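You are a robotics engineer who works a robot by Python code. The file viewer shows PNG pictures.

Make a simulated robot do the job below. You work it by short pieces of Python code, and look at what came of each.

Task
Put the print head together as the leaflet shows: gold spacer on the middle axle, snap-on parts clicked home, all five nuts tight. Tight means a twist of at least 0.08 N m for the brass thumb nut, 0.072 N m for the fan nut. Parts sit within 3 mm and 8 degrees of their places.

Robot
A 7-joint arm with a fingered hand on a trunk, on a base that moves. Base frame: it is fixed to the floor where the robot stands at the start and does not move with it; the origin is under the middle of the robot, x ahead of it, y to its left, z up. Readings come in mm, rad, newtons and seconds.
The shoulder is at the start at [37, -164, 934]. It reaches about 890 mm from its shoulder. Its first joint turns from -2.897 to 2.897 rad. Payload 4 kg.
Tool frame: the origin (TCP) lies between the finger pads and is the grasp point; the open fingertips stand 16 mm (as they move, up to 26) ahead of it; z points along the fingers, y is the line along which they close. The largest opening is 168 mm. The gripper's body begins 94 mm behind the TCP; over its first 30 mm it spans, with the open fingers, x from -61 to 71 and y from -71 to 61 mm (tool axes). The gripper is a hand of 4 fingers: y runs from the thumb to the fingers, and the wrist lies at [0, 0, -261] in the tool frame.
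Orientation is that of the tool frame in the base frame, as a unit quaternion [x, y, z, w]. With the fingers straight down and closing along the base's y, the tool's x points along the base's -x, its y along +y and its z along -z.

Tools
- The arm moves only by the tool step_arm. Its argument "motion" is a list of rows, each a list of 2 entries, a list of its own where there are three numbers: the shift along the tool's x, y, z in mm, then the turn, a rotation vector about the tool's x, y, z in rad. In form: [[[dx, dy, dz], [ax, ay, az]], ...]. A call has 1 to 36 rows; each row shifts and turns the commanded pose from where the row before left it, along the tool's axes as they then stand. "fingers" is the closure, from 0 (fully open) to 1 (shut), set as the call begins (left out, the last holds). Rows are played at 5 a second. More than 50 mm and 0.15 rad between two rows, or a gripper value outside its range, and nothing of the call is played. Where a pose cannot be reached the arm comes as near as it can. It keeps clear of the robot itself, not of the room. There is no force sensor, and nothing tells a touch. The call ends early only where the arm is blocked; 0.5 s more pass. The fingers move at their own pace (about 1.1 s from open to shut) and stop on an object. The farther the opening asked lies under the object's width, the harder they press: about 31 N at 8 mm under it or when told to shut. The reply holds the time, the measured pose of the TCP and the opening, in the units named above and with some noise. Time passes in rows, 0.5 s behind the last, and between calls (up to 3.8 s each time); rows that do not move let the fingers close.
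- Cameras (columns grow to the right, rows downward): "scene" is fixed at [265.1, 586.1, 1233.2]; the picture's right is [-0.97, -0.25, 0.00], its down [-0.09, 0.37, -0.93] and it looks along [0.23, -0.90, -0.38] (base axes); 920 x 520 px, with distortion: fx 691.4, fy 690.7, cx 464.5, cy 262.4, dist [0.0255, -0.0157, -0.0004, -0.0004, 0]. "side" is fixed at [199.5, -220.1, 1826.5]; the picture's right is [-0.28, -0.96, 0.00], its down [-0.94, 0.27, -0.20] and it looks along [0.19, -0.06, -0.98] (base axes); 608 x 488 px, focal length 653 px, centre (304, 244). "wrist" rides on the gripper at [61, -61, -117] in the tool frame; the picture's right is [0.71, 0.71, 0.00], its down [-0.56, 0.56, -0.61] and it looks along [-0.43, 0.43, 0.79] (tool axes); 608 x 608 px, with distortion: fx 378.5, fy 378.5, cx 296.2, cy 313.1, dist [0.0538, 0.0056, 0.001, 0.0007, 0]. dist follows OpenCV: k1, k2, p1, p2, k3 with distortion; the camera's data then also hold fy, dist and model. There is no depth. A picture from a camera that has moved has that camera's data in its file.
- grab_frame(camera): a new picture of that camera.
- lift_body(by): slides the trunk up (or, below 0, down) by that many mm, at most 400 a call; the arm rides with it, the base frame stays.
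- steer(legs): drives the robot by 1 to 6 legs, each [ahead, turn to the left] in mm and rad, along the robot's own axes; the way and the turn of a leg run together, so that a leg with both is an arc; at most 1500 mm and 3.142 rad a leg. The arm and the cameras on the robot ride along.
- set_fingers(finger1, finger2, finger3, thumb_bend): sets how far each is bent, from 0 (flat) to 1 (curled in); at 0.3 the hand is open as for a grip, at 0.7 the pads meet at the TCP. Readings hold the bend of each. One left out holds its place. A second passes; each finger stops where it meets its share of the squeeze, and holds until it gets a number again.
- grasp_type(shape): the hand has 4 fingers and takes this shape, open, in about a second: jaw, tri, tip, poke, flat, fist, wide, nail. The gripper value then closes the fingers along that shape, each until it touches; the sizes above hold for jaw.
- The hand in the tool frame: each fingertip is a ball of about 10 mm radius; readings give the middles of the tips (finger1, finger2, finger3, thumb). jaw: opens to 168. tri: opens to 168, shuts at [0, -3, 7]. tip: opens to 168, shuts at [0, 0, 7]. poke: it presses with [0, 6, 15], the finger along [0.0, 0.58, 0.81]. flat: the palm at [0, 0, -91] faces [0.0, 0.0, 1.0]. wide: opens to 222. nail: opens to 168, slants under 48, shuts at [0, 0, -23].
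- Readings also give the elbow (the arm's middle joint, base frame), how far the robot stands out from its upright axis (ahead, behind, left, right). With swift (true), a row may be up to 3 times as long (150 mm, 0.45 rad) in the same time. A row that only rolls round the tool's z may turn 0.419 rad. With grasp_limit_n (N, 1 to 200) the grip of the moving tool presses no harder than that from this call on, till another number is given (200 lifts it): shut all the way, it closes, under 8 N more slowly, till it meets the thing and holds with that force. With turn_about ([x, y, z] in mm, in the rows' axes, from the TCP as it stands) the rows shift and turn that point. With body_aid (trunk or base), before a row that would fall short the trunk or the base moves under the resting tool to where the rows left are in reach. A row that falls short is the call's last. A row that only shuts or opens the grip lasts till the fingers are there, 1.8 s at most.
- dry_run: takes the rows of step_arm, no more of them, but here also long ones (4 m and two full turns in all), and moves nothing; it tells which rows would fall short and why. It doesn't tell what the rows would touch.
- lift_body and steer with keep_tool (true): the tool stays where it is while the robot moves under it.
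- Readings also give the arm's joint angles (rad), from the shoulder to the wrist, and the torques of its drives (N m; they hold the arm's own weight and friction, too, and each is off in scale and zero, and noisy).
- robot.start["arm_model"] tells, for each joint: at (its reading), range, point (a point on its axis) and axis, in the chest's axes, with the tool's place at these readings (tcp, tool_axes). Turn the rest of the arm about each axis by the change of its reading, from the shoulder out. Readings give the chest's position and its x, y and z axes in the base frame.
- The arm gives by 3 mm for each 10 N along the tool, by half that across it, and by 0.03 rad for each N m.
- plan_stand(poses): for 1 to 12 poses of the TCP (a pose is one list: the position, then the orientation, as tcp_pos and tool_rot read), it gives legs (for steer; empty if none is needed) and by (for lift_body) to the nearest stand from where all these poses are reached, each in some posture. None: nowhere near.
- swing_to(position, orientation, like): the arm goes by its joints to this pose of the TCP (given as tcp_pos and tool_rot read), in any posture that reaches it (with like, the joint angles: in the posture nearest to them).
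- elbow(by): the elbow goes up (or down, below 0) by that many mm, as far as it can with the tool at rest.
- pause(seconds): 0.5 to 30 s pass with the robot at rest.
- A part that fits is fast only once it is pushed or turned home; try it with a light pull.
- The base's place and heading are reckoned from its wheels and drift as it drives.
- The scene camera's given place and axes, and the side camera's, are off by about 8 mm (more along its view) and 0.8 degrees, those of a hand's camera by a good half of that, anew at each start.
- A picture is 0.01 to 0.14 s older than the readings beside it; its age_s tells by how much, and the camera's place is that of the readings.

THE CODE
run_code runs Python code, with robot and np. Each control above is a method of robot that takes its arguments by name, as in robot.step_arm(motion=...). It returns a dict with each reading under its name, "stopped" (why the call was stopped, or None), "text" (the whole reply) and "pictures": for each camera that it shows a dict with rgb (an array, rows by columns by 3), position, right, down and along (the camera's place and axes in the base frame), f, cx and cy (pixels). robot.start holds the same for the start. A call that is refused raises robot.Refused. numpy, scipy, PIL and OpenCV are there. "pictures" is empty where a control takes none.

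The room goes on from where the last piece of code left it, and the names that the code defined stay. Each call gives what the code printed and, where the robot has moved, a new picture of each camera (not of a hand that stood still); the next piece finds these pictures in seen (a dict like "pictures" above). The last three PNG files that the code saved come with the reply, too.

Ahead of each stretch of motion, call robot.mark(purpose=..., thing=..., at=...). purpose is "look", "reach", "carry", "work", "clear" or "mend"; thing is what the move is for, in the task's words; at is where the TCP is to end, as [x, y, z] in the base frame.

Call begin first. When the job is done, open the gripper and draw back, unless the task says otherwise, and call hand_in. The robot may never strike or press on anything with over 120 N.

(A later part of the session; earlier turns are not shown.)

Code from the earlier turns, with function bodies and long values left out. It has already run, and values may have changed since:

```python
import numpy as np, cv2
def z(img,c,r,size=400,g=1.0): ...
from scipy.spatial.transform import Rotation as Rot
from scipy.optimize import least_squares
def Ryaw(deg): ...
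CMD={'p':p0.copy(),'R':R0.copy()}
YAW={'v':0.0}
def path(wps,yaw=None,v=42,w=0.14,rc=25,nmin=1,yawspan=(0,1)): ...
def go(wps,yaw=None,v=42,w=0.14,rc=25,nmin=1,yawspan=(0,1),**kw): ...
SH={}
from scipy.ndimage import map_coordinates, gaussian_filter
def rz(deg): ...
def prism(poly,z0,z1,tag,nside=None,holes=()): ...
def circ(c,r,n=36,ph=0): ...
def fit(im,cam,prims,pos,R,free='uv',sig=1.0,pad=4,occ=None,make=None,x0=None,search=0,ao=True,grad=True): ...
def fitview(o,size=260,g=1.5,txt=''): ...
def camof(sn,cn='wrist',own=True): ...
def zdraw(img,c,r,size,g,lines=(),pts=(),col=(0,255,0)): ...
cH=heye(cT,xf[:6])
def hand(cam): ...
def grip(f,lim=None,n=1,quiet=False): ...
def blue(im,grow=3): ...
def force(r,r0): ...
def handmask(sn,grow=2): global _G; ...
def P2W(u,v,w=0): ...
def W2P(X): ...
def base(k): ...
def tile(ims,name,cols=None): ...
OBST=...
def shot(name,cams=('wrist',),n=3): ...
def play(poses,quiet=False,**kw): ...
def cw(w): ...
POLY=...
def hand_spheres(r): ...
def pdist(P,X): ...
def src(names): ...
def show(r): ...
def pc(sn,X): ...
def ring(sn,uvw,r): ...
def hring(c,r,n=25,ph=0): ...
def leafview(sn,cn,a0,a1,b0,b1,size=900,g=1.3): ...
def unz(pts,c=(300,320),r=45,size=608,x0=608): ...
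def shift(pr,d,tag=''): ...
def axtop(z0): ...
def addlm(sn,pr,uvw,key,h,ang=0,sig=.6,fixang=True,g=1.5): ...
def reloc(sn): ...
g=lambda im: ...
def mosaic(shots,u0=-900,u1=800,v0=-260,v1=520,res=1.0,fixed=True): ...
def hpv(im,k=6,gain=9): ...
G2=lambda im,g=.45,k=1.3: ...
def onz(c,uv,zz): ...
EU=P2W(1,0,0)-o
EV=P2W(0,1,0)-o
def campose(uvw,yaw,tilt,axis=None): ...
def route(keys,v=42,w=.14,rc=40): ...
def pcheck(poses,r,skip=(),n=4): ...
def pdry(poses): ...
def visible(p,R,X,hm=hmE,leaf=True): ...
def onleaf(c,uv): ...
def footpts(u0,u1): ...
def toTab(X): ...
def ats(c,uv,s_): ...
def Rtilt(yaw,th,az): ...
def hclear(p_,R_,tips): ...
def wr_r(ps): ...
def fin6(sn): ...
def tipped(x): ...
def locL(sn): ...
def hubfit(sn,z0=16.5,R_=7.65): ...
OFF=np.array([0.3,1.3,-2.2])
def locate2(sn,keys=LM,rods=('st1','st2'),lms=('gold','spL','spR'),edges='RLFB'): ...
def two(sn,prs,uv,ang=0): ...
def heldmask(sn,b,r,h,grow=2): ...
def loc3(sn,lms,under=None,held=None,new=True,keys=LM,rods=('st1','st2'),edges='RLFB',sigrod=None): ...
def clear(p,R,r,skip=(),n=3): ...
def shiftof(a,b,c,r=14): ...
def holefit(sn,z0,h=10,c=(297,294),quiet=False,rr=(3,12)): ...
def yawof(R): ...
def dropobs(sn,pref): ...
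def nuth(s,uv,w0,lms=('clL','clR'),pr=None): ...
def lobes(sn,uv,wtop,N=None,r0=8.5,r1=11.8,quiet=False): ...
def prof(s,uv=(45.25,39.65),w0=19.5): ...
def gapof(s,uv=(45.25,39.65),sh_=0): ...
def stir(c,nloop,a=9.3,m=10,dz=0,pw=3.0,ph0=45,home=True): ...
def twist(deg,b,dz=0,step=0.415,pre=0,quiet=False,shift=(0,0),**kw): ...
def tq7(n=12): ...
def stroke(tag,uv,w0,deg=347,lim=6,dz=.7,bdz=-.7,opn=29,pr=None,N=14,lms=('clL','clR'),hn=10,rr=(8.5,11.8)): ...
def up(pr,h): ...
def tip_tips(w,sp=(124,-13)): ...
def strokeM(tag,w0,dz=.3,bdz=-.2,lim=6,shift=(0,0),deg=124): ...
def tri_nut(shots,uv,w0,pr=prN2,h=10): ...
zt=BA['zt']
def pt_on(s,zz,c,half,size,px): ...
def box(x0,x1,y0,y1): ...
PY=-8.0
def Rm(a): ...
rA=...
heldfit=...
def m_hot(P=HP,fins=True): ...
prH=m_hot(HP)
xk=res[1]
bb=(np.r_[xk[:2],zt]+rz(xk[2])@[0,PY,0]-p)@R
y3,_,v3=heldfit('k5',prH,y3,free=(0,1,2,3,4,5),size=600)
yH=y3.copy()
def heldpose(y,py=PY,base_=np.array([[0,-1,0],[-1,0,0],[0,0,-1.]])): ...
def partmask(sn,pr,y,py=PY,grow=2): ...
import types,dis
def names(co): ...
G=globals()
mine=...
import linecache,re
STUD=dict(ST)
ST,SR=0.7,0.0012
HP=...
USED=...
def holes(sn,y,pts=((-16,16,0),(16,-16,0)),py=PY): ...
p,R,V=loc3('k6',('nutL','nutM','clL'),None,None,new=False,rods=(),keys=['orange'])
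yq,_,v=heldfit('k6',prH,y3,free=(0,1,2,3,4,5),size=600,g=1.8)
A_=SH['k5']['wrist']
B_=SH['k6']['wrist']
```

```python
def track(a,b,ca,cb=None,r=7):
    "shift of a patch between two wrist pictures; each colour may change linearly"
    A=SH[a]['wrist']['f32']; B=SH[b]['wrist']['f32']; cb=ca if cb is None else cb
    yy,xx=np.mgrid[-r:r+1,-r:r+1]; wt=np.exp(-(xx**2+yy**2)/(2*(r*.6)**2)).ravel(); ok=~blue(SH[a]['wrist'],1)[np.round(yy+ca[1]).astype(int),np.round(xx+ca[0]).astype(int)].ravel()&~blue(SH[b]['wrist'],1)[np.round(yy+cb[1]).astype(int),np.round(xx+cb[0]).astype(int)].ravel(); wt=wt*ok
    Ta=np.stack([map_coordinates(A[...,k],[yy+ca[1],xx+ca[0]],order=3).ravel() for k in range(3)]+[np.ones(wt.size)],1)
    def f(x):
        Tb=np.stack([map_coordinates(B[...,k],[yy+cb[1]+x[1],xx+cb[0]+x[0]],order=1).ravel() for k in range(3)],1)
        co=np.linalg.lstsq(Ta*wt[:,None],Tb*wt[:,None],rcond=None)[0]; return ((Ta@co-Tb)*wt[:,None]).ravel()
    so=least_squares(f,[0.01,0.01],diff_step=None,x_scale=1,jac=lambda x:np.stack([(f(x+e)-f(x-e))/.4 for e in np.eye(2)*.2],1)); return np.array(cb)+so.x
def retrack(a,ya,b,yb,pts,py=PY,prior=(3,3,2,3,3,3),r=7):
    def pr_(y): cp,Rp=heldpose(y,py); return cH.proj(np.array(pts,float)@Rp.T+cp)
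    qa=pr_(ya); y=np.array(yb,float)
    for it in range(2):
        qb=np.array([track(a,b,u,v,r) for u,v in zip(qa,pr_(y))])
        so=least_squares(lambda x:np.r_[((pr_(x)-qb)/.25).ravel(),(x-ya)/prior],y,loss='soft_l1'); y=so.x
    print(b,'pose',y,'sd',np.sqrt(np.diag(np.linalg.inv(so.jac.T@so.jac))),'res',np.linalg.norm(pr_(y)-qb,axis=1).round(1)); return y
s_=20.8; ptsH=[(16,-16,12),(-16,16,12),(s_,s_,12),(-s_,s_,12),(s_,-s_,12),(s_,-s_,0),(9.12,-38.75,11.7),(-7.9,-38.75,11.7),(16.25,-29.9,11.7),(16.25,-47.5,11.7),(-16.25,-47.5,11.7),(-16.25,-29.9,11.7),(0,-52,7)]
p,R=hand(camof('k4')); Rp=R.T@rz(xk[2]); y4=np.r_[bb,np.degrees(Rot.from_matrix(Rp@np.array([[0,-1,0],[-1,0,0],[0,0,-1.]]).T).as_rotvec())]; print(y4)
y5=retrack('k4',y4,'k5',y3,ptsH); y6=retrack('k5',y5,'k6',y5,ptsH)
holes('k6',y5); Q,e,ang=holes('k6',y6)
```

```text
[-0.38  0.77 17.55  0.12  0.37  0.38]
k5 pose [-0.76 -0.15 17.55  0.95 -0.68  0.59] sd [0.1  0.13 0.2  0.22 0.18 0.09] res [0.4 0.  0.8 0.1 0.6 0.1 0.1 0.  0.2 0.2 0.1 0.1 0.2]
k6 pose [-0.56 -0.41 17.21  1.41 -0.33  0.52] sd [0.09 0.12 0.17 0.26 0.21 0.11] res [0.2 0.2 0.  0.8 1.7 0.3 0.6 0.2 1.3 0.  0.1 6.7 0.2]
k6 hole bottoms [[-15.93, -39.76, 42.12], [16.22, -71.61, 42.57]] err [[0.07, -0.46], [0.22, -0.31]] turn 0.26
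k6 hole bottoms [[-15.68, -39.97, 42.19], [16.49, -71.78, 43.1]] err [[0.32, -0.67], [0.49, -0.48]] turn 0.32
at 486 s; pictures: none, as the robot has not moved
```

```python
yH=(y5+y6)/2; yw=-15.35
r=go([CMD['p']+[0.3,0.0,-1.6]],yw,v=3,nmin=2); shot('k7')
p,R,V=loc3('k7',('nutL','nutM','clL'),None,None,new=False,rods=(),keys=['orange'])
y7=retrack('k6',yH,'k7',yH,ptsH); Q,e,ang=holes('k7',y7); print('F',force(r,rA))
```

```text
t 487.0 stopped None tcp [ 432.3 -336.1  833.9] d [-1.8 -2.1  0.4] w 39.5 bend [0.27, 0.61, 0.27, 0.6] 
   tips [[97.6, -0.2, 5.0], [-0.1, 28.2, 6.6], [-97.9, 0.3, 5.6], [0.4, -26.6, 6.3]] tq [0.17, 0.28, -8.12, -4.87, 0.03, -0.01, 0.01]
k7 hand [ 432.37 -333.32  831.68] off [-1.7   0.64 -1.84] tilt [-5. -4.] {'orange': [-0.1, -0.1], 'axL@12': [-0.3, -0.6], 'axM@12': [0.6, -0.6], 'purpL': [0.0, 0.4]}
k7 pose [-0.67 -0.27 17.36  1.2  -0.59  0.54] sd [0.08 0.1  0.15 0.22 0.17 0.08] res [0.  0.1 0.2 0.1 0.2 0.5 0.  0.  0.1 0.1 0.  0.  0. ]
k7 hole bottoms [[-15.69, -39.51, 41.06], [16.26, -71.55, 41.69]] err [[0.31, -0.21], [0.26, -0.25]] turn -0.08
F [ 0.57 -1.09 -0.01]
at 487 s; pictures: scene, wrist, side
```

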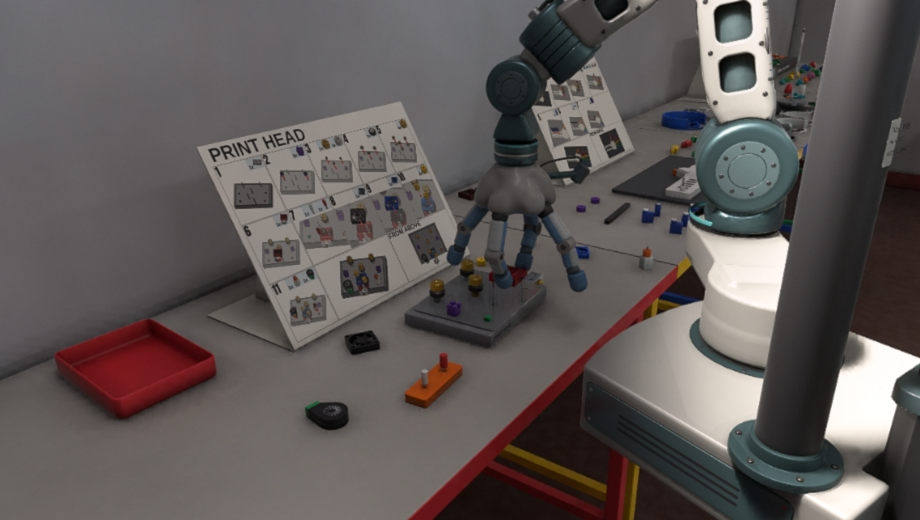

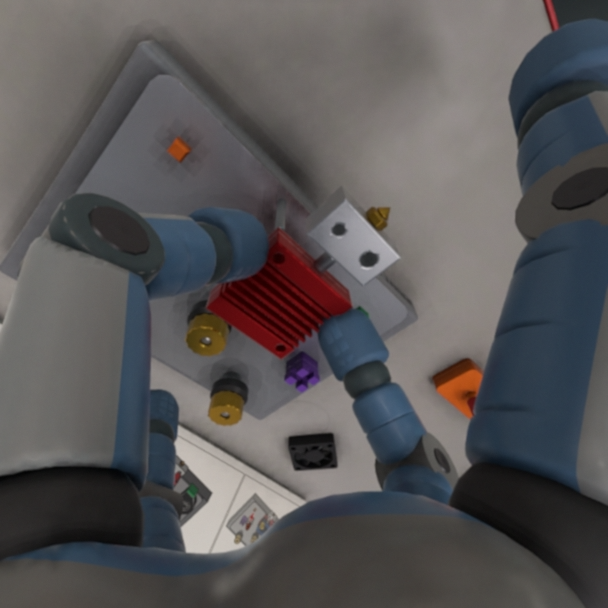

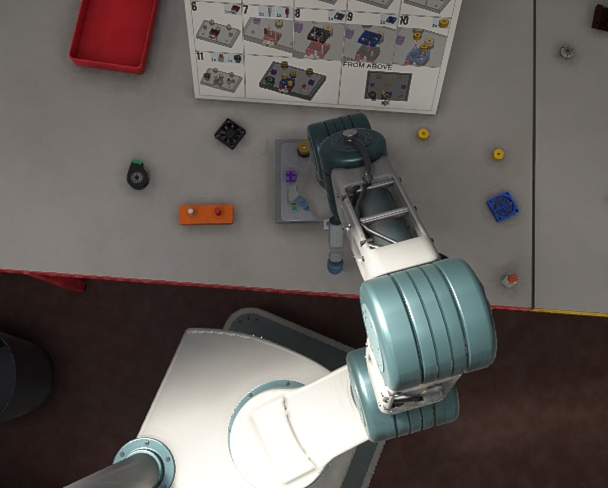

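```python
c=CMD['p']+[0.2,0.2,0]; Rr=CMD['R']
r=play([(c+[0,0,-1],Rr),(c+[0,0,-2.5],Rr),(c+[0,0,-4],Rr),(c+[0,0,-5],Rr)]); shot('k8')
p,R,V=loc3('k8',('nutL','nutM','clL'),None,None,new=False,rods=(),keys=['orange'])
y8=retrack('k7',y7,'k8',y7,ptsH); Q,e,ang=holes('k8',y8); print('F',force(r,rA))
```

```text
t 488.1 stopped None tcp [ 432.4 -334.7  828.3] d [-1.9 -0.9 -0.2] w 39.9 bend [0.27, 0.62, 0.27, 0.6] 
   tips [[97.6, -0.2, 5.0], [-0.1, 28.2, 6.6], [-97.9, 0.3, 5.6], [-0.4, -28.2, 6.3]] tq [-0.48, 0.02, -8.21, -5.91, -0.41, -0.39, -0.02]
k8 hand [ 433.65 -333.2   825.54] off [-0.61  0.56 -2.98] tilt [-7. -6.] {'orange': [-0.5, -0.0], 'axL@12': [0.1, 1.2], 'axM@12': [0.7, 1.0], 'purpL': [0.4, 0.7]}
k8 pose [-0.36 -0.52 17.26  1.21  0.39  0.54] sd [0.09 0.11 0.16 0.22 0.17 0.08] res [0.1 0.  0.5 0.2 0.1 0.3 0.  0.1 0.2 0.2 0.  0.1 0.1]
k8 hole bottoms [[-15.8, -38.62, 34.53], [16.06, -70.73, 35.84]] err [[0.2, 0.68], [0.06, 0.57]] turn -0.22
F [-1.62 -2.14  0.51]
at 488 s; pictures: scene, wrist, side
```

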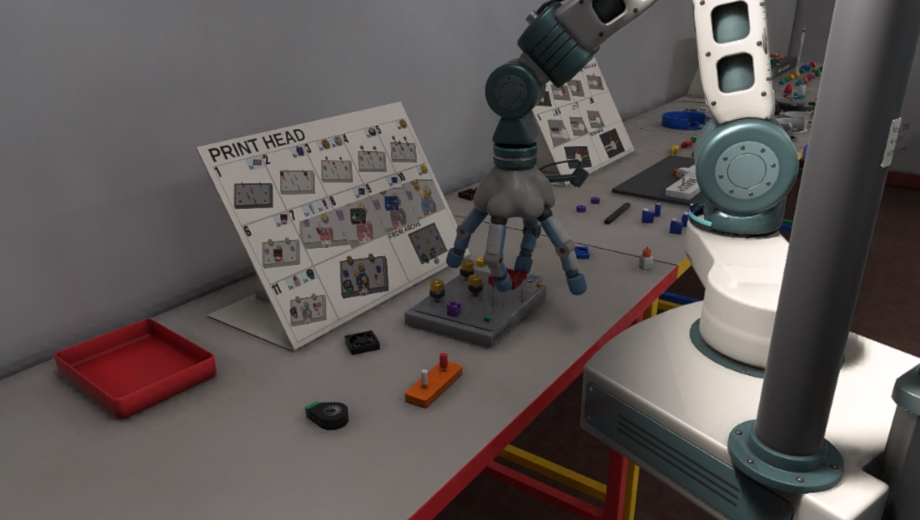

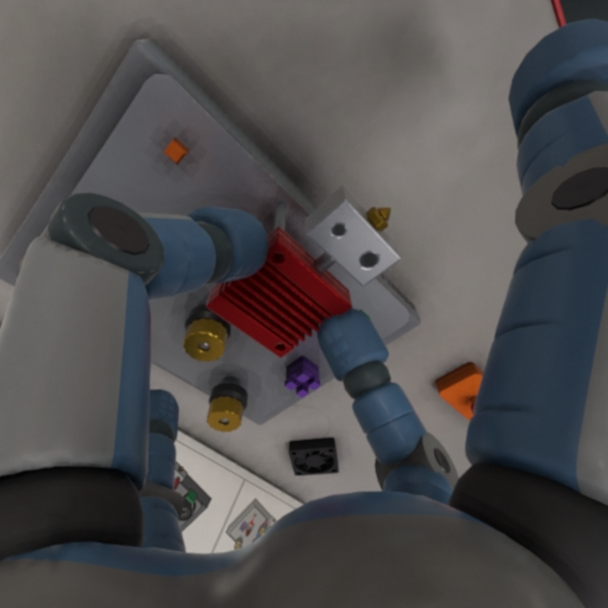

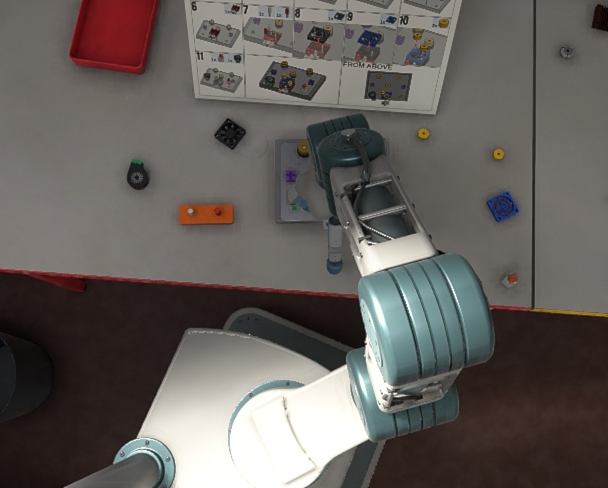

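```python
r=go([CMD['p']+[-0.5,-0.2,-17]],v=6,nmin=3); shot('k9'); F=force(r,rA)
p,R,V=loc3('k9',('nutL','nutM','clL'),None,None,new=False,rods=(),keys=['orange'])
y9=retrack('k8',y8,'k9',y8,ptsH); Q,e,ang=holes('k9',y9); print('F',F)
if F[2]<4 and Q[:,2].mean()<20.5:
    em=e.mean(0); r=go([CMD['p']-.5*(em[0]*EU+em[1]*EV)+[0,0,-(Q[:,2].mean()+0.6)]],v=6,nmin=3); shot('k10'); F=force(r,rA)
    p,R,V=loc3('k10',('nutL','nutM','clL'),None,None,new=False,rods=(),keys=['orange'])
    y10=retrack('k9',y9,'k10',y9,ptsH[2:]); Q,e,ang=holes('k10',y10); print('F',F)
```

```text
t 489.3 stopped None tcp [ 432.  -335.1  811.5] d [-1.8 -1.1 -0. ] w 39.9 bend [0.27, 0.62, 0.27, 0.6] 
   tips [[97.6, -0.2, 5.0], [-0.1, 27.0, 6.2], [-97.9, 0.3, 5.6], [-0.4, -28.2, 6.3]] tq [-0.37, -0.26, -8.62, -5.55, -0.21, -0.74, -0.01]
k9 hand [ 433.36 -333.19  809.67] off [-0.41  0.77 -1.84] tilt [-7. -5.] {'orange': [-0.4, -0.5], 'axL@12': [-0.1, -0.6], 'axM@12': [0.4, -0.4], 'purpL': [0.0, 0.4]}
k9 pose [-0.61 -0.26 17.34  0.74 -0.79  0.48] sd [0.1  0.12 0.19 0.27 0.24 0.11] res [ 6.3  0.3  0.6 11.4  0.3  0.1  0.1  0.2  0.   0.1  0.1  0.3  0.5]
k9 hole bottoms [[-16.04, -38.67, 19.21], [15.88, -70.75, 19.58]] err [[-0.04, 0.63], [-0.12, 0.55]] turn -0.14
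F [-1.24 -2.16 -0.18]
t 490.8 stopped None tcp [ 433.1 -337.1  792.4] d [-0.4 -3.2  0.9] w 39.9 bend [0.27, 0.62, 0.27, 0.6] 
   tips [[97.6, -0.2, 5.0], [-0.1, 27.0, 6.2], [-97.9, 0.3, 5.6], [-0.4, -28.2, 6.3]] tq [0.76, 0.05, -7.86, -3.89, -0.1, -0.15, -0.04]
k10 hand [ 433.49 -333.49  789.99] off [ 0.01  0.43 -1.53] tilt [-6. -4.] {'orange': [-0.9, 0.1], 'axL@12': [0.1, 2.1], 'axM@12': [1.1, 0.9], 'purpL': [0.9, 1.9]}
k10 pose [-0.64 -0.2  17.32  0.52 -0.15  0.43] sd [0.1  0.12 0.19 0.29 0.2  0.1 ] res [0.4 0.1 0.5 0.4 0.2 0.3 0.8 0.  0.1 2.4 0.5]
k10 hole bottoms [[-15.88, -38.44, -0.62], [16.06, -70.5, -0.09]] err [[0.12, 0.86], [0.06, 0.8]] turn -0.11
F [ 2.01 -1.03  0.2 ]
at 491 s; pictures: scene, wrist, side
```

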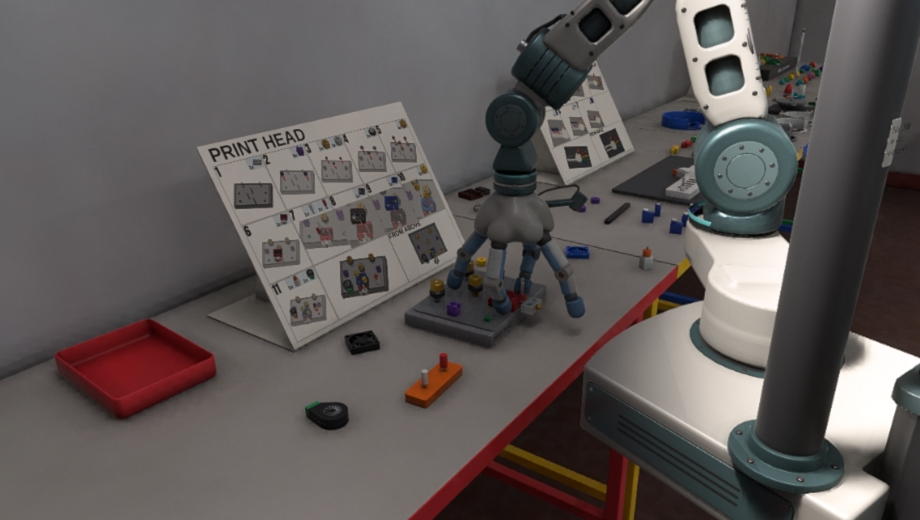

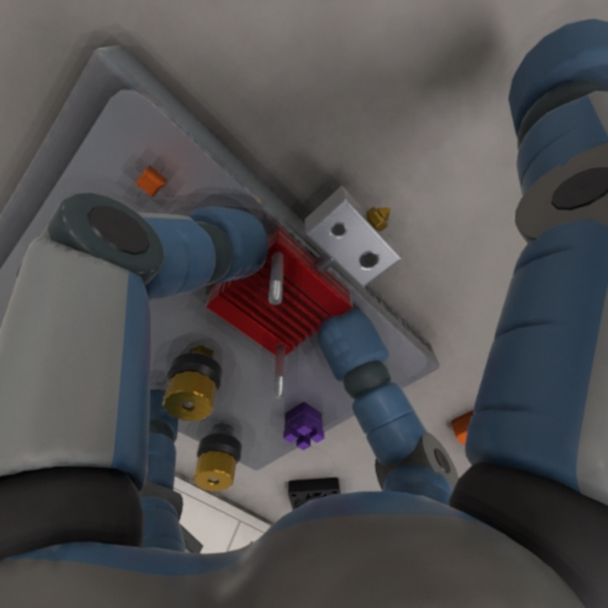

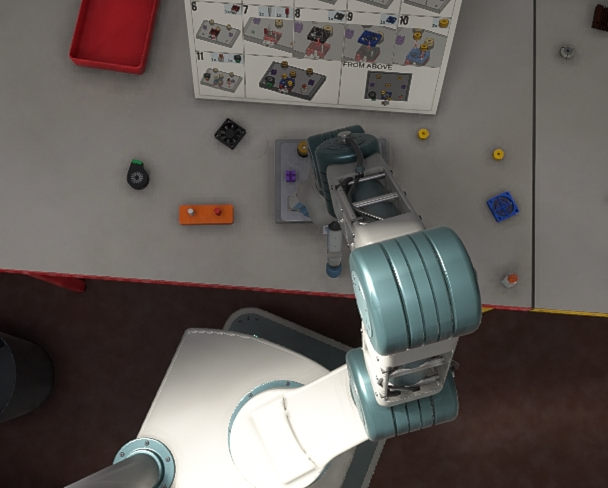

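```python
robot.mark(purpose='clear',thing='hotend',at=[433,-334,850])
r=grip(cw(52),30); shot('k11')
p,R,V=loc3('k11',('nutL','nutM','clL'),None,None,new=False,rods=(),keys=['orange'])
y11=retrack('k10',y10,'k11',y10,ptsH[2:]); Q,e,ang=holes('k11',y11)
cand=[]
for s in SH:
    if 'wrist' not in SH[s]: continue
    try: c=camof(s)
    except Exception: continue
    C_=(base('red')+base('white'))/2+[0,0,20]
    if (C_-c.t)@c.R[:,2]<30: continue
    uv=c.proj(C_)
    if 20<uv[0]<590 and 20<uv[1]<500 and not blue(SH[s]['wrist'],1)[int(uv[1]),int(uv[0])]: cand.append((round(float(np.linalg.norm(C_-c.t))),s,uv.round().tolist()))
print(sorted(cand)[:16]); print(base('red'),base('white'),POLY['holder'])
ss=[q[1] for q in sorted(cand)[:3]]+['j1','h14','i8']
tile([z(SH[s]['wrist'],camof(s).proj((base('red')+base('white'))/2+[0,0,16]),70 if s[0]!='h' else 50,500,1.5) for s in ss],'a.png',3)
```

```text
t 492.1 stopped None tcp [ 433.  -337.   792.1] d [-0.5 -3.1  0.6] w 52.6 bend [0.07, 0.59, 0.07, 0.58] 
   tips [[121.2, 0.7, -10.7], [0.0, 33.2, 5.6], [-121.6, 0.1, -11.8], [0.2, -32.9, 6.3]] tq [0.33, -0.17, -8.31, -4.04, 0.17, -0.13, 0.02]
k11 hand [ 433.98 -333.68  788.89] off [ 0.51  0.23 -2.63] tilt [-7. -3.] {'orange': [-0.6, 0.2], 'axL@12': [1.0, 2.3], 'axM@12': [1.7, 2.2], 'purpL': [1.7, 2.9]}
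k11 pose [-0.77 -0.44 17.21  0.37 -0.24  0.46] sd [0.09 0.13 0.18 0.23 0.18 0.11] res [0.2 0.4 0.2 0.2 0.  0.1 0.1 0.2 0.  0.  0.3]
k11 hole bottoms [[-15.59, -37.78, -1.54], [16.34, -69.85, -1.13]] err [[0.41, 1.52], [0.34, 1.45]] turn -0.12
[(89, 'c10', [397.0, 110.0]), (90, 'c9', [401.0, 114.0]), (93, 'c8', [396.0, 113.0]), (100, 'c7', [390.0, 106.0]), (108, 'c11', [378.0, 104.0]), (132, 'c4', [482.0, 185.0]), (134, 'c3', [488.0, 184.0]), (142, 'c2', [473.0, 179.0]), (145, 'c5', [466.0, 173.0]), (159, 'c13', [354.0, 75.0]), (159, 'd0', [354.0, 75.0]), (160, 'c12', [355.0, 75.0]), (176, 'i2', [27.0, 317.0]), (180, 'c6', [179.0, 105.0]), (185, 'i1', [44.0, 299.0]), (190, 'i3', [48.0, 285.0])]
[ 486.8  -151.5   748.47] [ 499.2  -109.5   748.47] ([(467, -168.8), (496.5, -178.3), (520, -91.9), (490.7, -84)], 12)
at 492 s; pictures: scene, wrist, side, a.png
```

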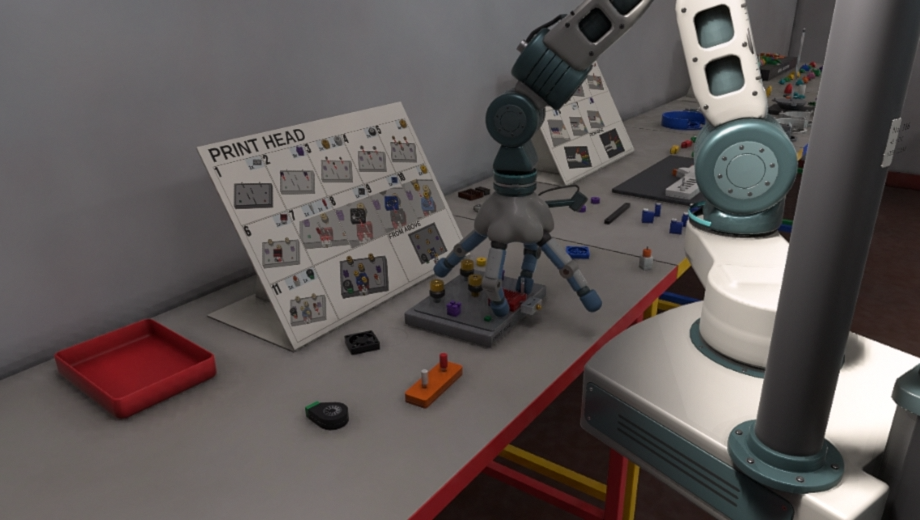

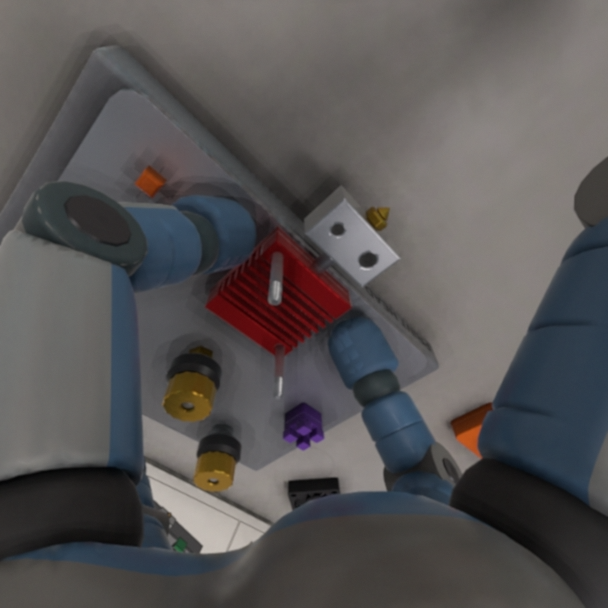

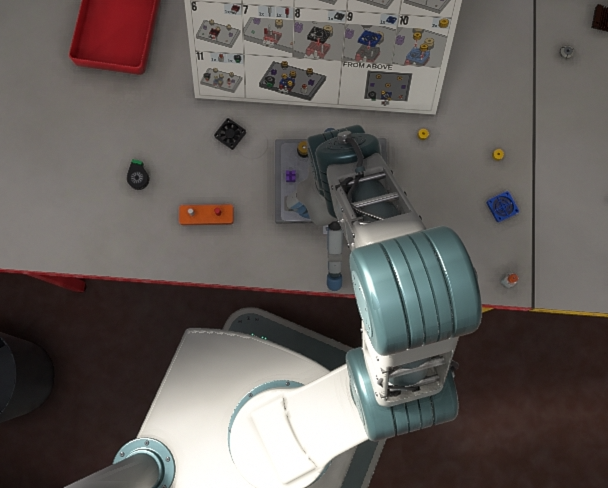

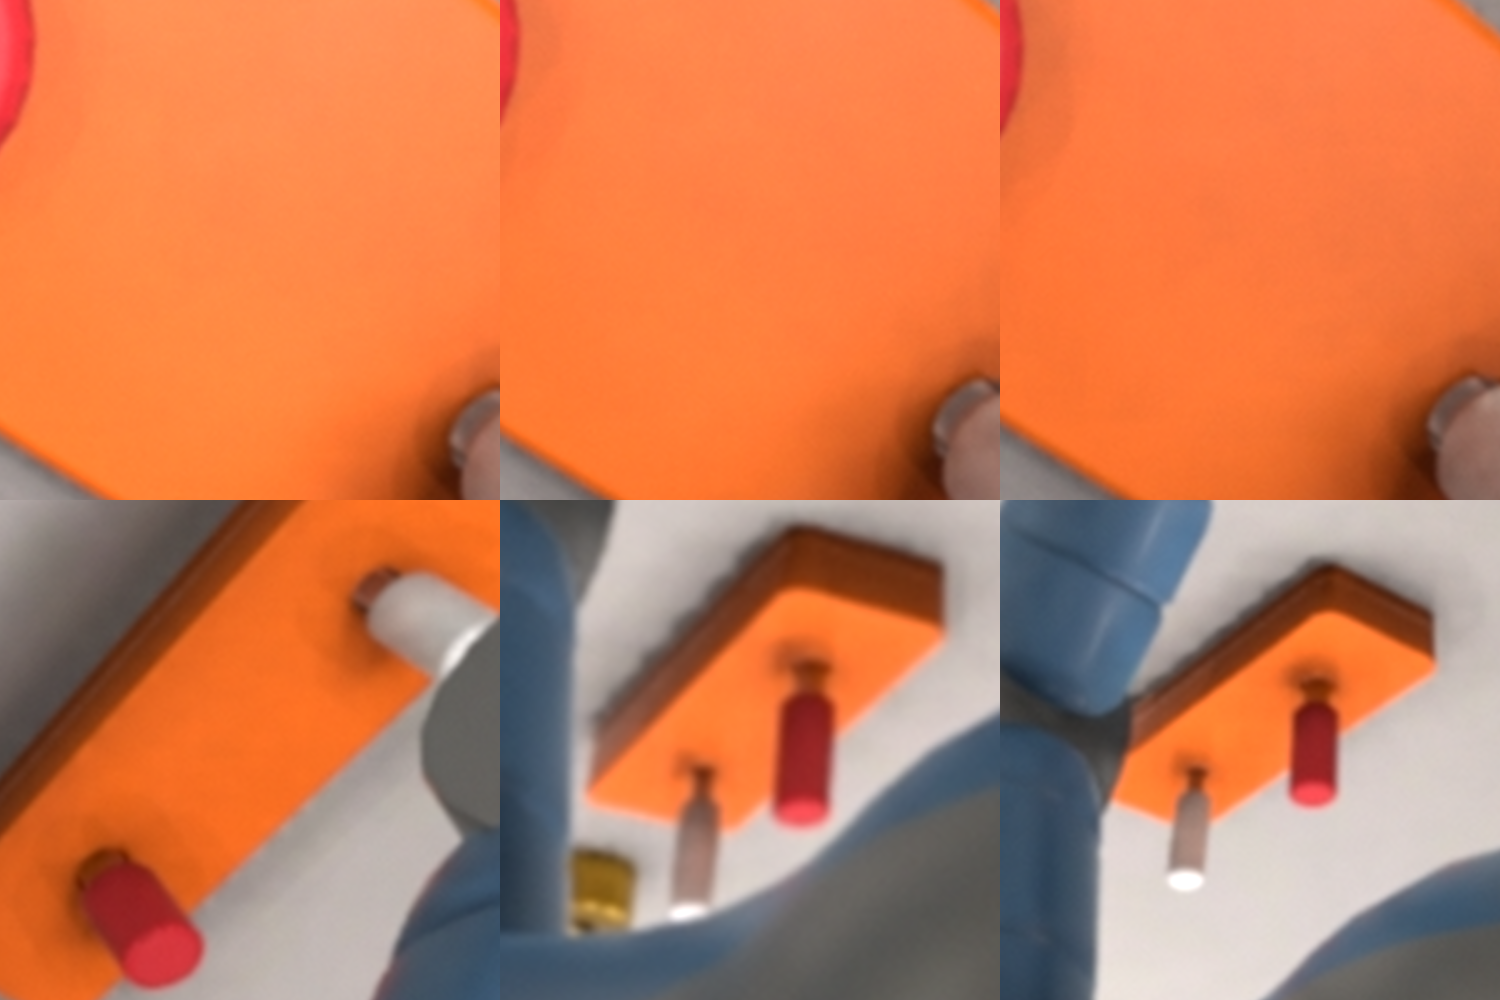

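```python
POLY['sinkM']=([P2W(a,b,0)[:2] for a,b in ((-21,-34.3),(21,-34.3),(21,-76.3),(-21,-76.3))],24.5+12)
POLY['blockM']=([P2W(a,b,0)[:2] for a,b in ((-16.3,-85),(16.3,-85),(16.3,-103),(-16.3,-103))],24.5+12)
for k in ('st1','st2'): OBST[k]=(2.1,40.5)
def m_cart(r,z0,z1,rp,zp0): return [prism(circ((0,0),rp,20),zp0,z0,'pin',1),prism(circ((0,0),r,28),z0,z1,'body',2)]
VV=[]; RES={}
for k,r0_,rp in (('red',4.5,3),('white',3.5,2)):
    for s in ('j1','j2','h14','i8','i5','c4','c6'):
        im=SH[s]['wrist']; b_=base(k); uv=camof(s).proj(b_+[0,0,25])
        if not(10<uv[0]<600 and 10<uv[1]<520) or blue(im,1)[int(uv[1]),int(uv[0])]: continue
        mk_=lambda x:(m_cart(x[2],x[3],x[4],rp,10.5),[x[0],x[1],zt],np.eye(3)); xs=[b_[0],b_[1],r0_,15,32]
        o=fit(im,camof(s),*mk_(xs),make=lambda x:mk_([*x[:3],x[3],32]),x0=(xs[:4],[.15,.15,.1,.3]),ao=False,occ=handmask(s,1),pad=3)
        if o is None: continue
        print(k,s,o['x'].round(2),'rms %.1f'%o['rms'],camof(s).t.round()); VV.append(fitview(o,230,1.4,s)); RES[k,s]=o['x']
tile(VV,'a.png',7)
```

```text
red j1 [ 487.42 -153.06    4.89   13.29] rms 7.0 [382. -83. 934.]
red j2 [ 487.84 -152.83    4.42   12.62] rms 9.3 [382. -82. 892.]
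red i8 [ 485.16 -148.47    4.67   15.21] rms 10.7 [ 583. -397.  923.]
red i5 [ 485.3  -148.74    4.72   15.1 ] rms 10.5 [ 583. -396.  937.]
red c4 [ 486.19 -150.72    4.07   13.29] rms 7.8 [ 509. -197.  881.]
red c6 [ 486.92 -153.04    4.46   14.17] rms 5.3 [499. -75. 940.]
white j1 [ 499.95 -110.15    3.64   15.89] rms 8.4 [382. -83. 934.]
white i8 [ 497.97 -108.15    3.86   17.15] rms 4.7 [ 583. -397.  923.]
white i5 [ 498.42 -110.23    3.65   17.48] rms 9.8 [ 583. -396.  937.]
white c4 [ 496.67 -108.89    1.99   15.37] rms 3.9 [ 509. -197.  881.]
white c6 [ 498.79 -110.34    3.89   13.82] rms 4.7 [499. -75. 940.]
at 492 s; pictures: a.png
```

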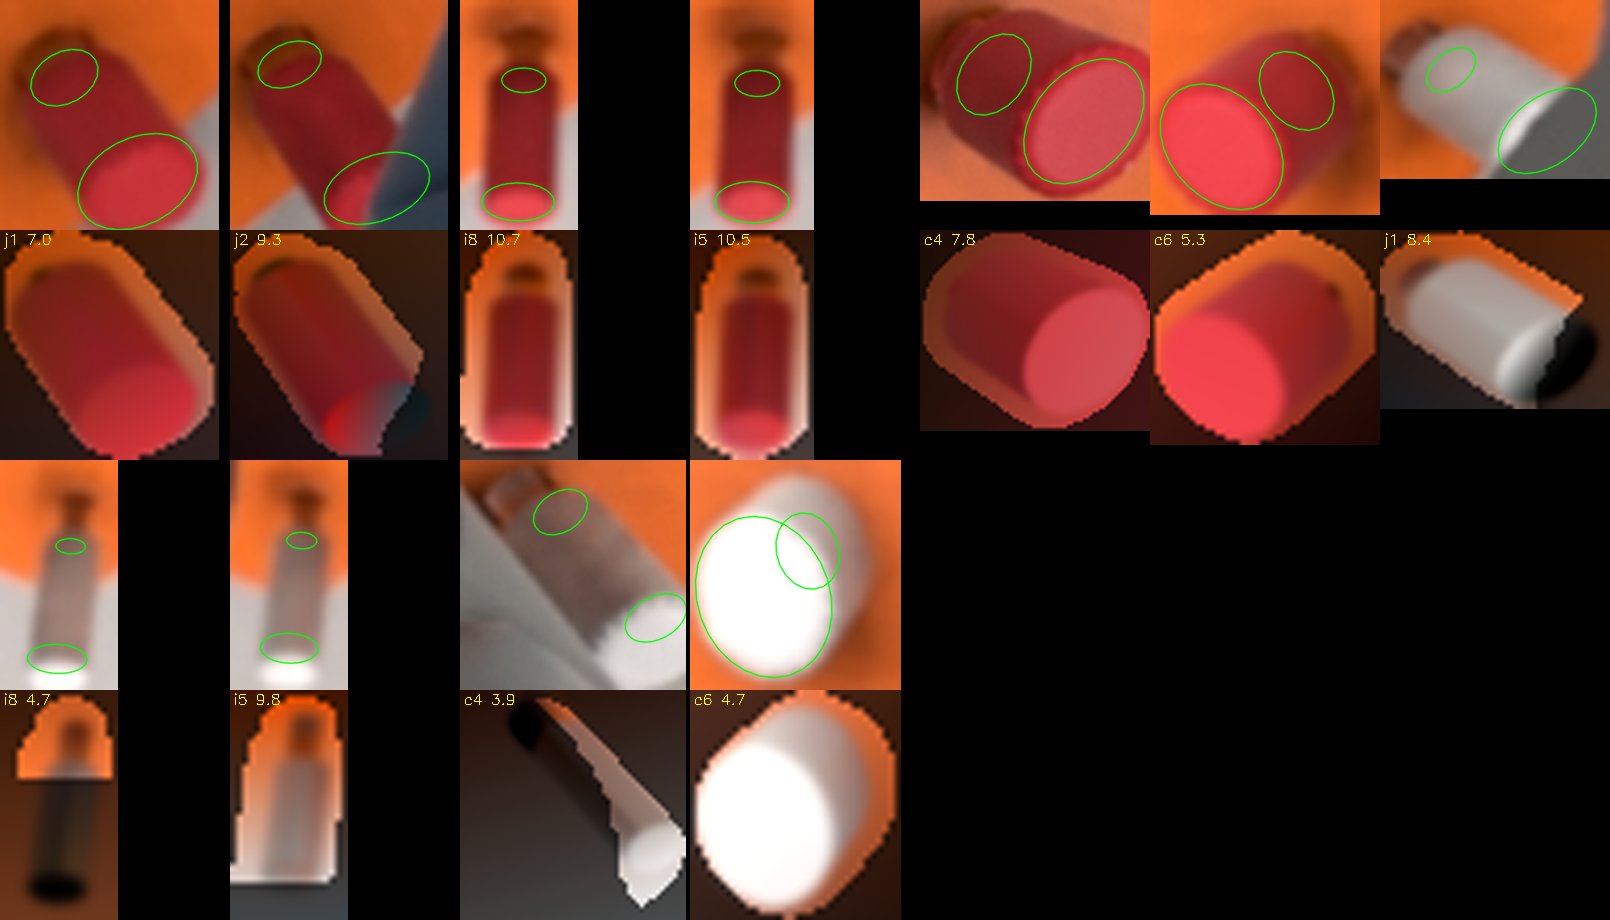

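```python
RED=np.array([486.3,-152.1,zt]); WHI=np.array([498.7,-109.9,zt]); OBST['red']=(4.6,34); OBST['white']=(3.8,35)
yw=-62; tgt=RED+[0.0,-1.5,36.5+2.0]; p0=CMD['p'].copy()
robot.mark(purpose='clear',thing='hotend',at=[433,-334,845])
P1,_=path([p0+[0,0,56],[470,-215,846],tgt+[0,-3,42],tgt+[0,0,24],tgt],yw,38,0.14,14,1,(0.25,0.8))
print(len(P1),pcheck(P1[:3],tip_tips(52),skip=('sinkM','plate','jig'),n=3),pcheck(P1,tip_tips(30),skip=('sinkM','plate','jig','red','st2','st1'),n=3),[clear(q[0]+OFF,q[1],tip_tips(30),('red',),1) for q in P1[3:]]); print([q[0].round().tolist() for q in P1[:5]])
print(clear(tgt+OFF,Ryaw(yw),tip_tips(7,(97,5)),('red',),3))
```

```text
13 [(7.6, 'green'), (8.3, 'st2'), (9.3, 'orange')] [(5.8, 'holder'), (12.3, 'blockM'), (15.2, 'green')] [[(18.5, 'st2')], [(25.1, 'st1')], [(40.2, 'st1')], [(43.8, 'nutL')], [(42.4, 'nutL')], [(38.8, 'nutL')], [(41.3, 'nutL')], [(22.6, 'white')], [(13.9, 'holder')], [(5.8, 'holder')]]
[[433.0, -334.0, 801.0], [433.0, -334.0, 821.0], [435.0, -330.0, 845.0], [442.0, -306.0, 847.0], [449.0, -283.0, 847.0]]
[(5.3, 'holder'), (13.8, 'jig'), (17.1, 'white')]
at 492 s; pictures: none, as the robot has not moved
```

```python
r=play([(p0+[0,0,h],CMD['R']) for h in (9,28,45)])
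robot.mark(purpose='reach',thing='heater cartridge',at=[float(v) for v in tgt.round(0)])
P1,_=path([p0+[3,6,56],[470,-215,846],tgt+[0,-3,42],tgt+[0,0,24],tgt],yw,38,0.14,14,1,(0.1,0.75)); t=pdry(P1); print(t)
if t.startswith('every'):
    r=play(P1,fingers=cw(26)); YAW['v']=yw; rA=r; shot('m1')
    def cartfit(sn,x0,dims,free=(0,1,3,4),size=330,g=1.5,occ=None):
        "x,y,z of the top's middle in the hand and tilts; dims = body r, body length, pin r, pin length"
        im=SH[sn]['wrist']; x0=np.array(x0,float); fr=list(free); r_,L_,rp,Lp=dims; pr=[prism(circ((0,0),rp,20),-L_-Lp,-L_,'pin',1),prism(circ((0,0),r_,28),-L_,0,'body',2)]
        def full(x): y=x0.copy(); y[fr]=x; return y
        mk_=lambda x:(pr,full(x)[:3],Rot.from_rotvec(np.radians([*full(x)[3:5],0])).as_matrix()@np.diag([1,-1,-1]))
        o=fit(im,cH,*mk_(x0[fr]),make=mk_,x0=(list(x0[fr]),list(np.array([.1,.1,.2,.5,.5])[fr])),ao=False,occ=blue(im,1) if occ is None else occ,pad=3); y=full(o['x']); print(sn,'top',y[:3],'tilt',y[3:],'rms %.1f'%o['rms']); return y,fitview(o,size,g,sn)
    p,R=hand(camof('m1')); tp=(RED+[0,0,34]-p)@R; print(tp)
    y,v=cartfit('m1',[*tp,0,0],(4.5,18,3,6)); tile([z(SH['m1']['wrist'],(297,280),45,540,1.5),v],'a.png')
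```

```text
t 493.1 stopped None tcp [ 432.  -335.7  836.2] d [-1.5 -1.8 -0.3] w 52.7 bend [0.05, 0.57, 0.04, 0.57] 
   tips [[124.3, -0.5, -12.8], [0.5, 36.0, 7.2], [-124.3, -0.4, -14.0], [-0.1, -35.9, 5.9]] tq [0.08, 0.43, -7.53, -5.27, -0.02, 0.02, -0.05]
every row is in reach
t 495.7 stopped None tcp [ 486.8 -154.7  786.1] d [ 0.5 -1.1 -0.9] w 27.0 bend [0.05, 0.64, 0.04, 0.63] 
   tips [[124.3, -0.2, -11.7], [-0.8, 21.8, 5.6], [-124.3, -0.4, -14.0], [0.2, -23.1, 5.5]] tq [1.09, -0.2, -10.69, -4.24, -0.04, -0.09, -0.05]
[1.27 0.35 2.77]
m1 top [0.31 0.09 2.77] tilt [6.18 2.9 ] rms 4.6
at 496 s; pictures: scene, wrist, side, a.png
```

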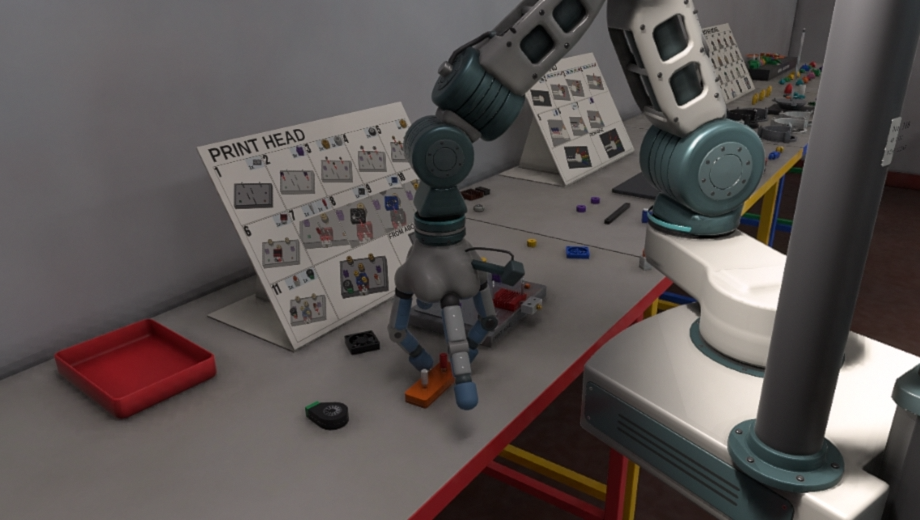

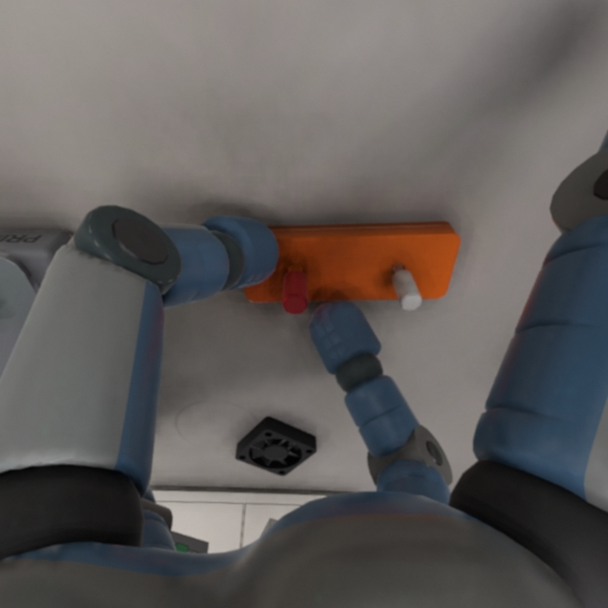

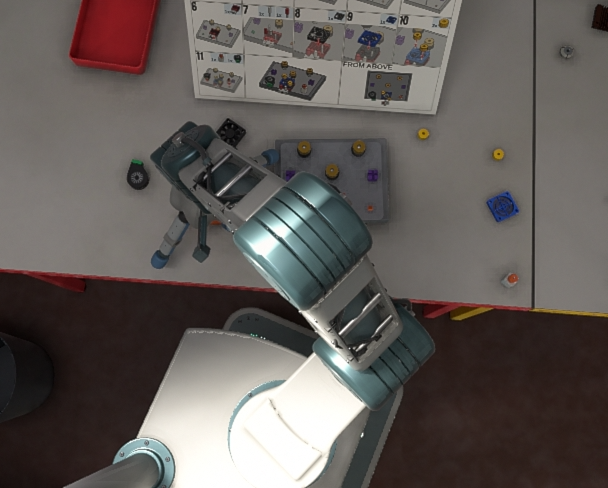

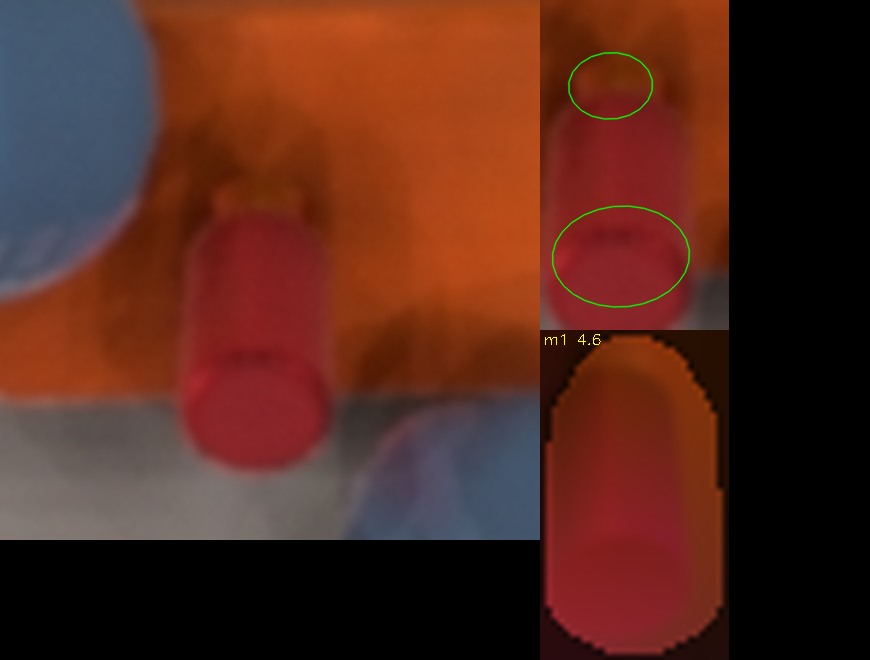

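```python
def trirays(L):
    A=np.zeros((3,3)); b_=np.zeros(3)
    for t_,d in L: d=d/np.linalg.norm(d); M=np.eye(3)-np.outer(d,d); A+=M; b_+=M@t_
    X=np.linalg.solve(A,b_); return X,[round(float(np.linalg.norm(np.cross(X-t_,d/np.linalg.norm(d)))),2) for t_,d in L]
def blob(sn,c,fn,r=22):
    "middle of the bright end face near pixel c"
    im=SH[sn]['wrist']['f32']; x0,y0=int(c[0])-r,int(c[1])-r; W=fn(im[y0:y0+2*r,x0:x0+2*r]); m=W>(W.max()*.85+0); from scipy.ndimage import label; l,n=label(m); j=np.argmax([(l==i+1).sum() for i in range(n)])+1; yy,xx=np.nonzero(l==j); return np.array([xx.mean()+x0,yy.mean()+y0])
L=[(camof('m1').t,camof('m1').ray(np.array([294.67,303.67])))]; VV=[]
for s in ('j1','c6','c4','i8','i5','h14'):
    c=camof(s); q=blob(s,c.proj(RED+[0,0,34]),lambda W:np.where(W[...,2]>.75*W[...,1],W[...,0],0)*(W[...,0]>1.6*W[...,1]),r=30 if s=='c4' else 18); L.append((c.t,c.ray(q))); VV.append(zdraw(SH[s]['wrist'],q,25,250,1.3,pts=[q]))
X,e=trirays(L); print(X-[0,0,zt],e); print(trirays(L[:4])); p,R=hand(camof('m1')); print('in hand',(X-p)@R,p[2]-zt); tile(VV,'a.png')
for zz in (-1,1,3): print(onz(cH,(294.67,303.67),zz))
```

```text
[ 486.64 -152.52   35.46] [1.49, 0.4, 0.87, 0.69, 0.24, 0.37, 0.36]
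(array([ 486.7 , -152.35,  784.36]), [1.38, 0.61, 0.89, 0.48])
in hand [0.73 0.44 1.31] 36.77614277585997
[ 0.3  -0.21 -1.  ]
[-0.77  0.85  1.  ]
[-1.84  1.92  3.  ]
at 496 s; pictures: a.png
```

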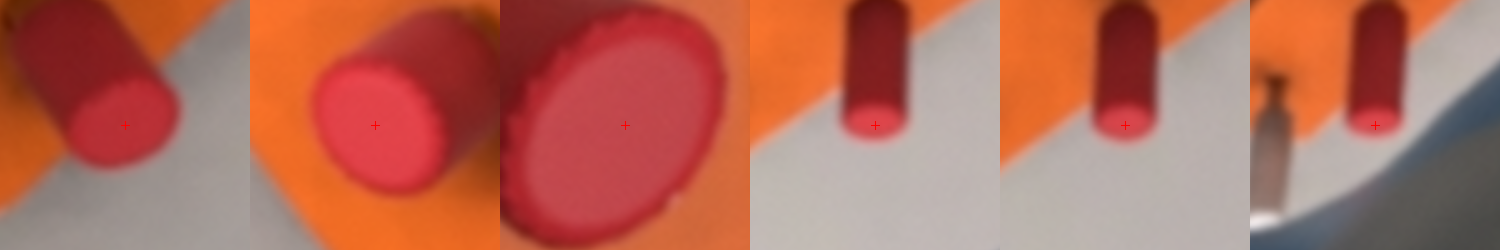

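```python
c=CMD['p'].copy(); Rr=CMD['R']
robot.mark(purpose='carry',thing='heater cartridge',at=[405,-318,808])
r=play([(c,Rr)]*2+[(c+[0,0,h],Rr) for h in (2,6,12,19,25,28)],fingers=1.0,grasp_limit_n=7)
shot('m2',n=6); tile([z(SH[s]['wrist'],(297,280),45,540,2.0) for s in ('m1','m2')],'a.png')
```

```text
t 498.4 stopped None tcp [ 485.1 -155.7  812.3] d [-1.2 -2.1 -2.7] w 4.7 bend [0.23, 0.68, 0.2, 0.69] 
   tips [[103.0, 0.8, 3.0], [0.1, 13.2, 7.6], [-106.2, -0.6, 1.9], [0.7, -11.3, 7.0]] tq [0.32, 0.06, -9.6, -5.06, -0.01, -0.03, -0.01]
at 498 s; pictures: scene, wrist, side, a.png
```

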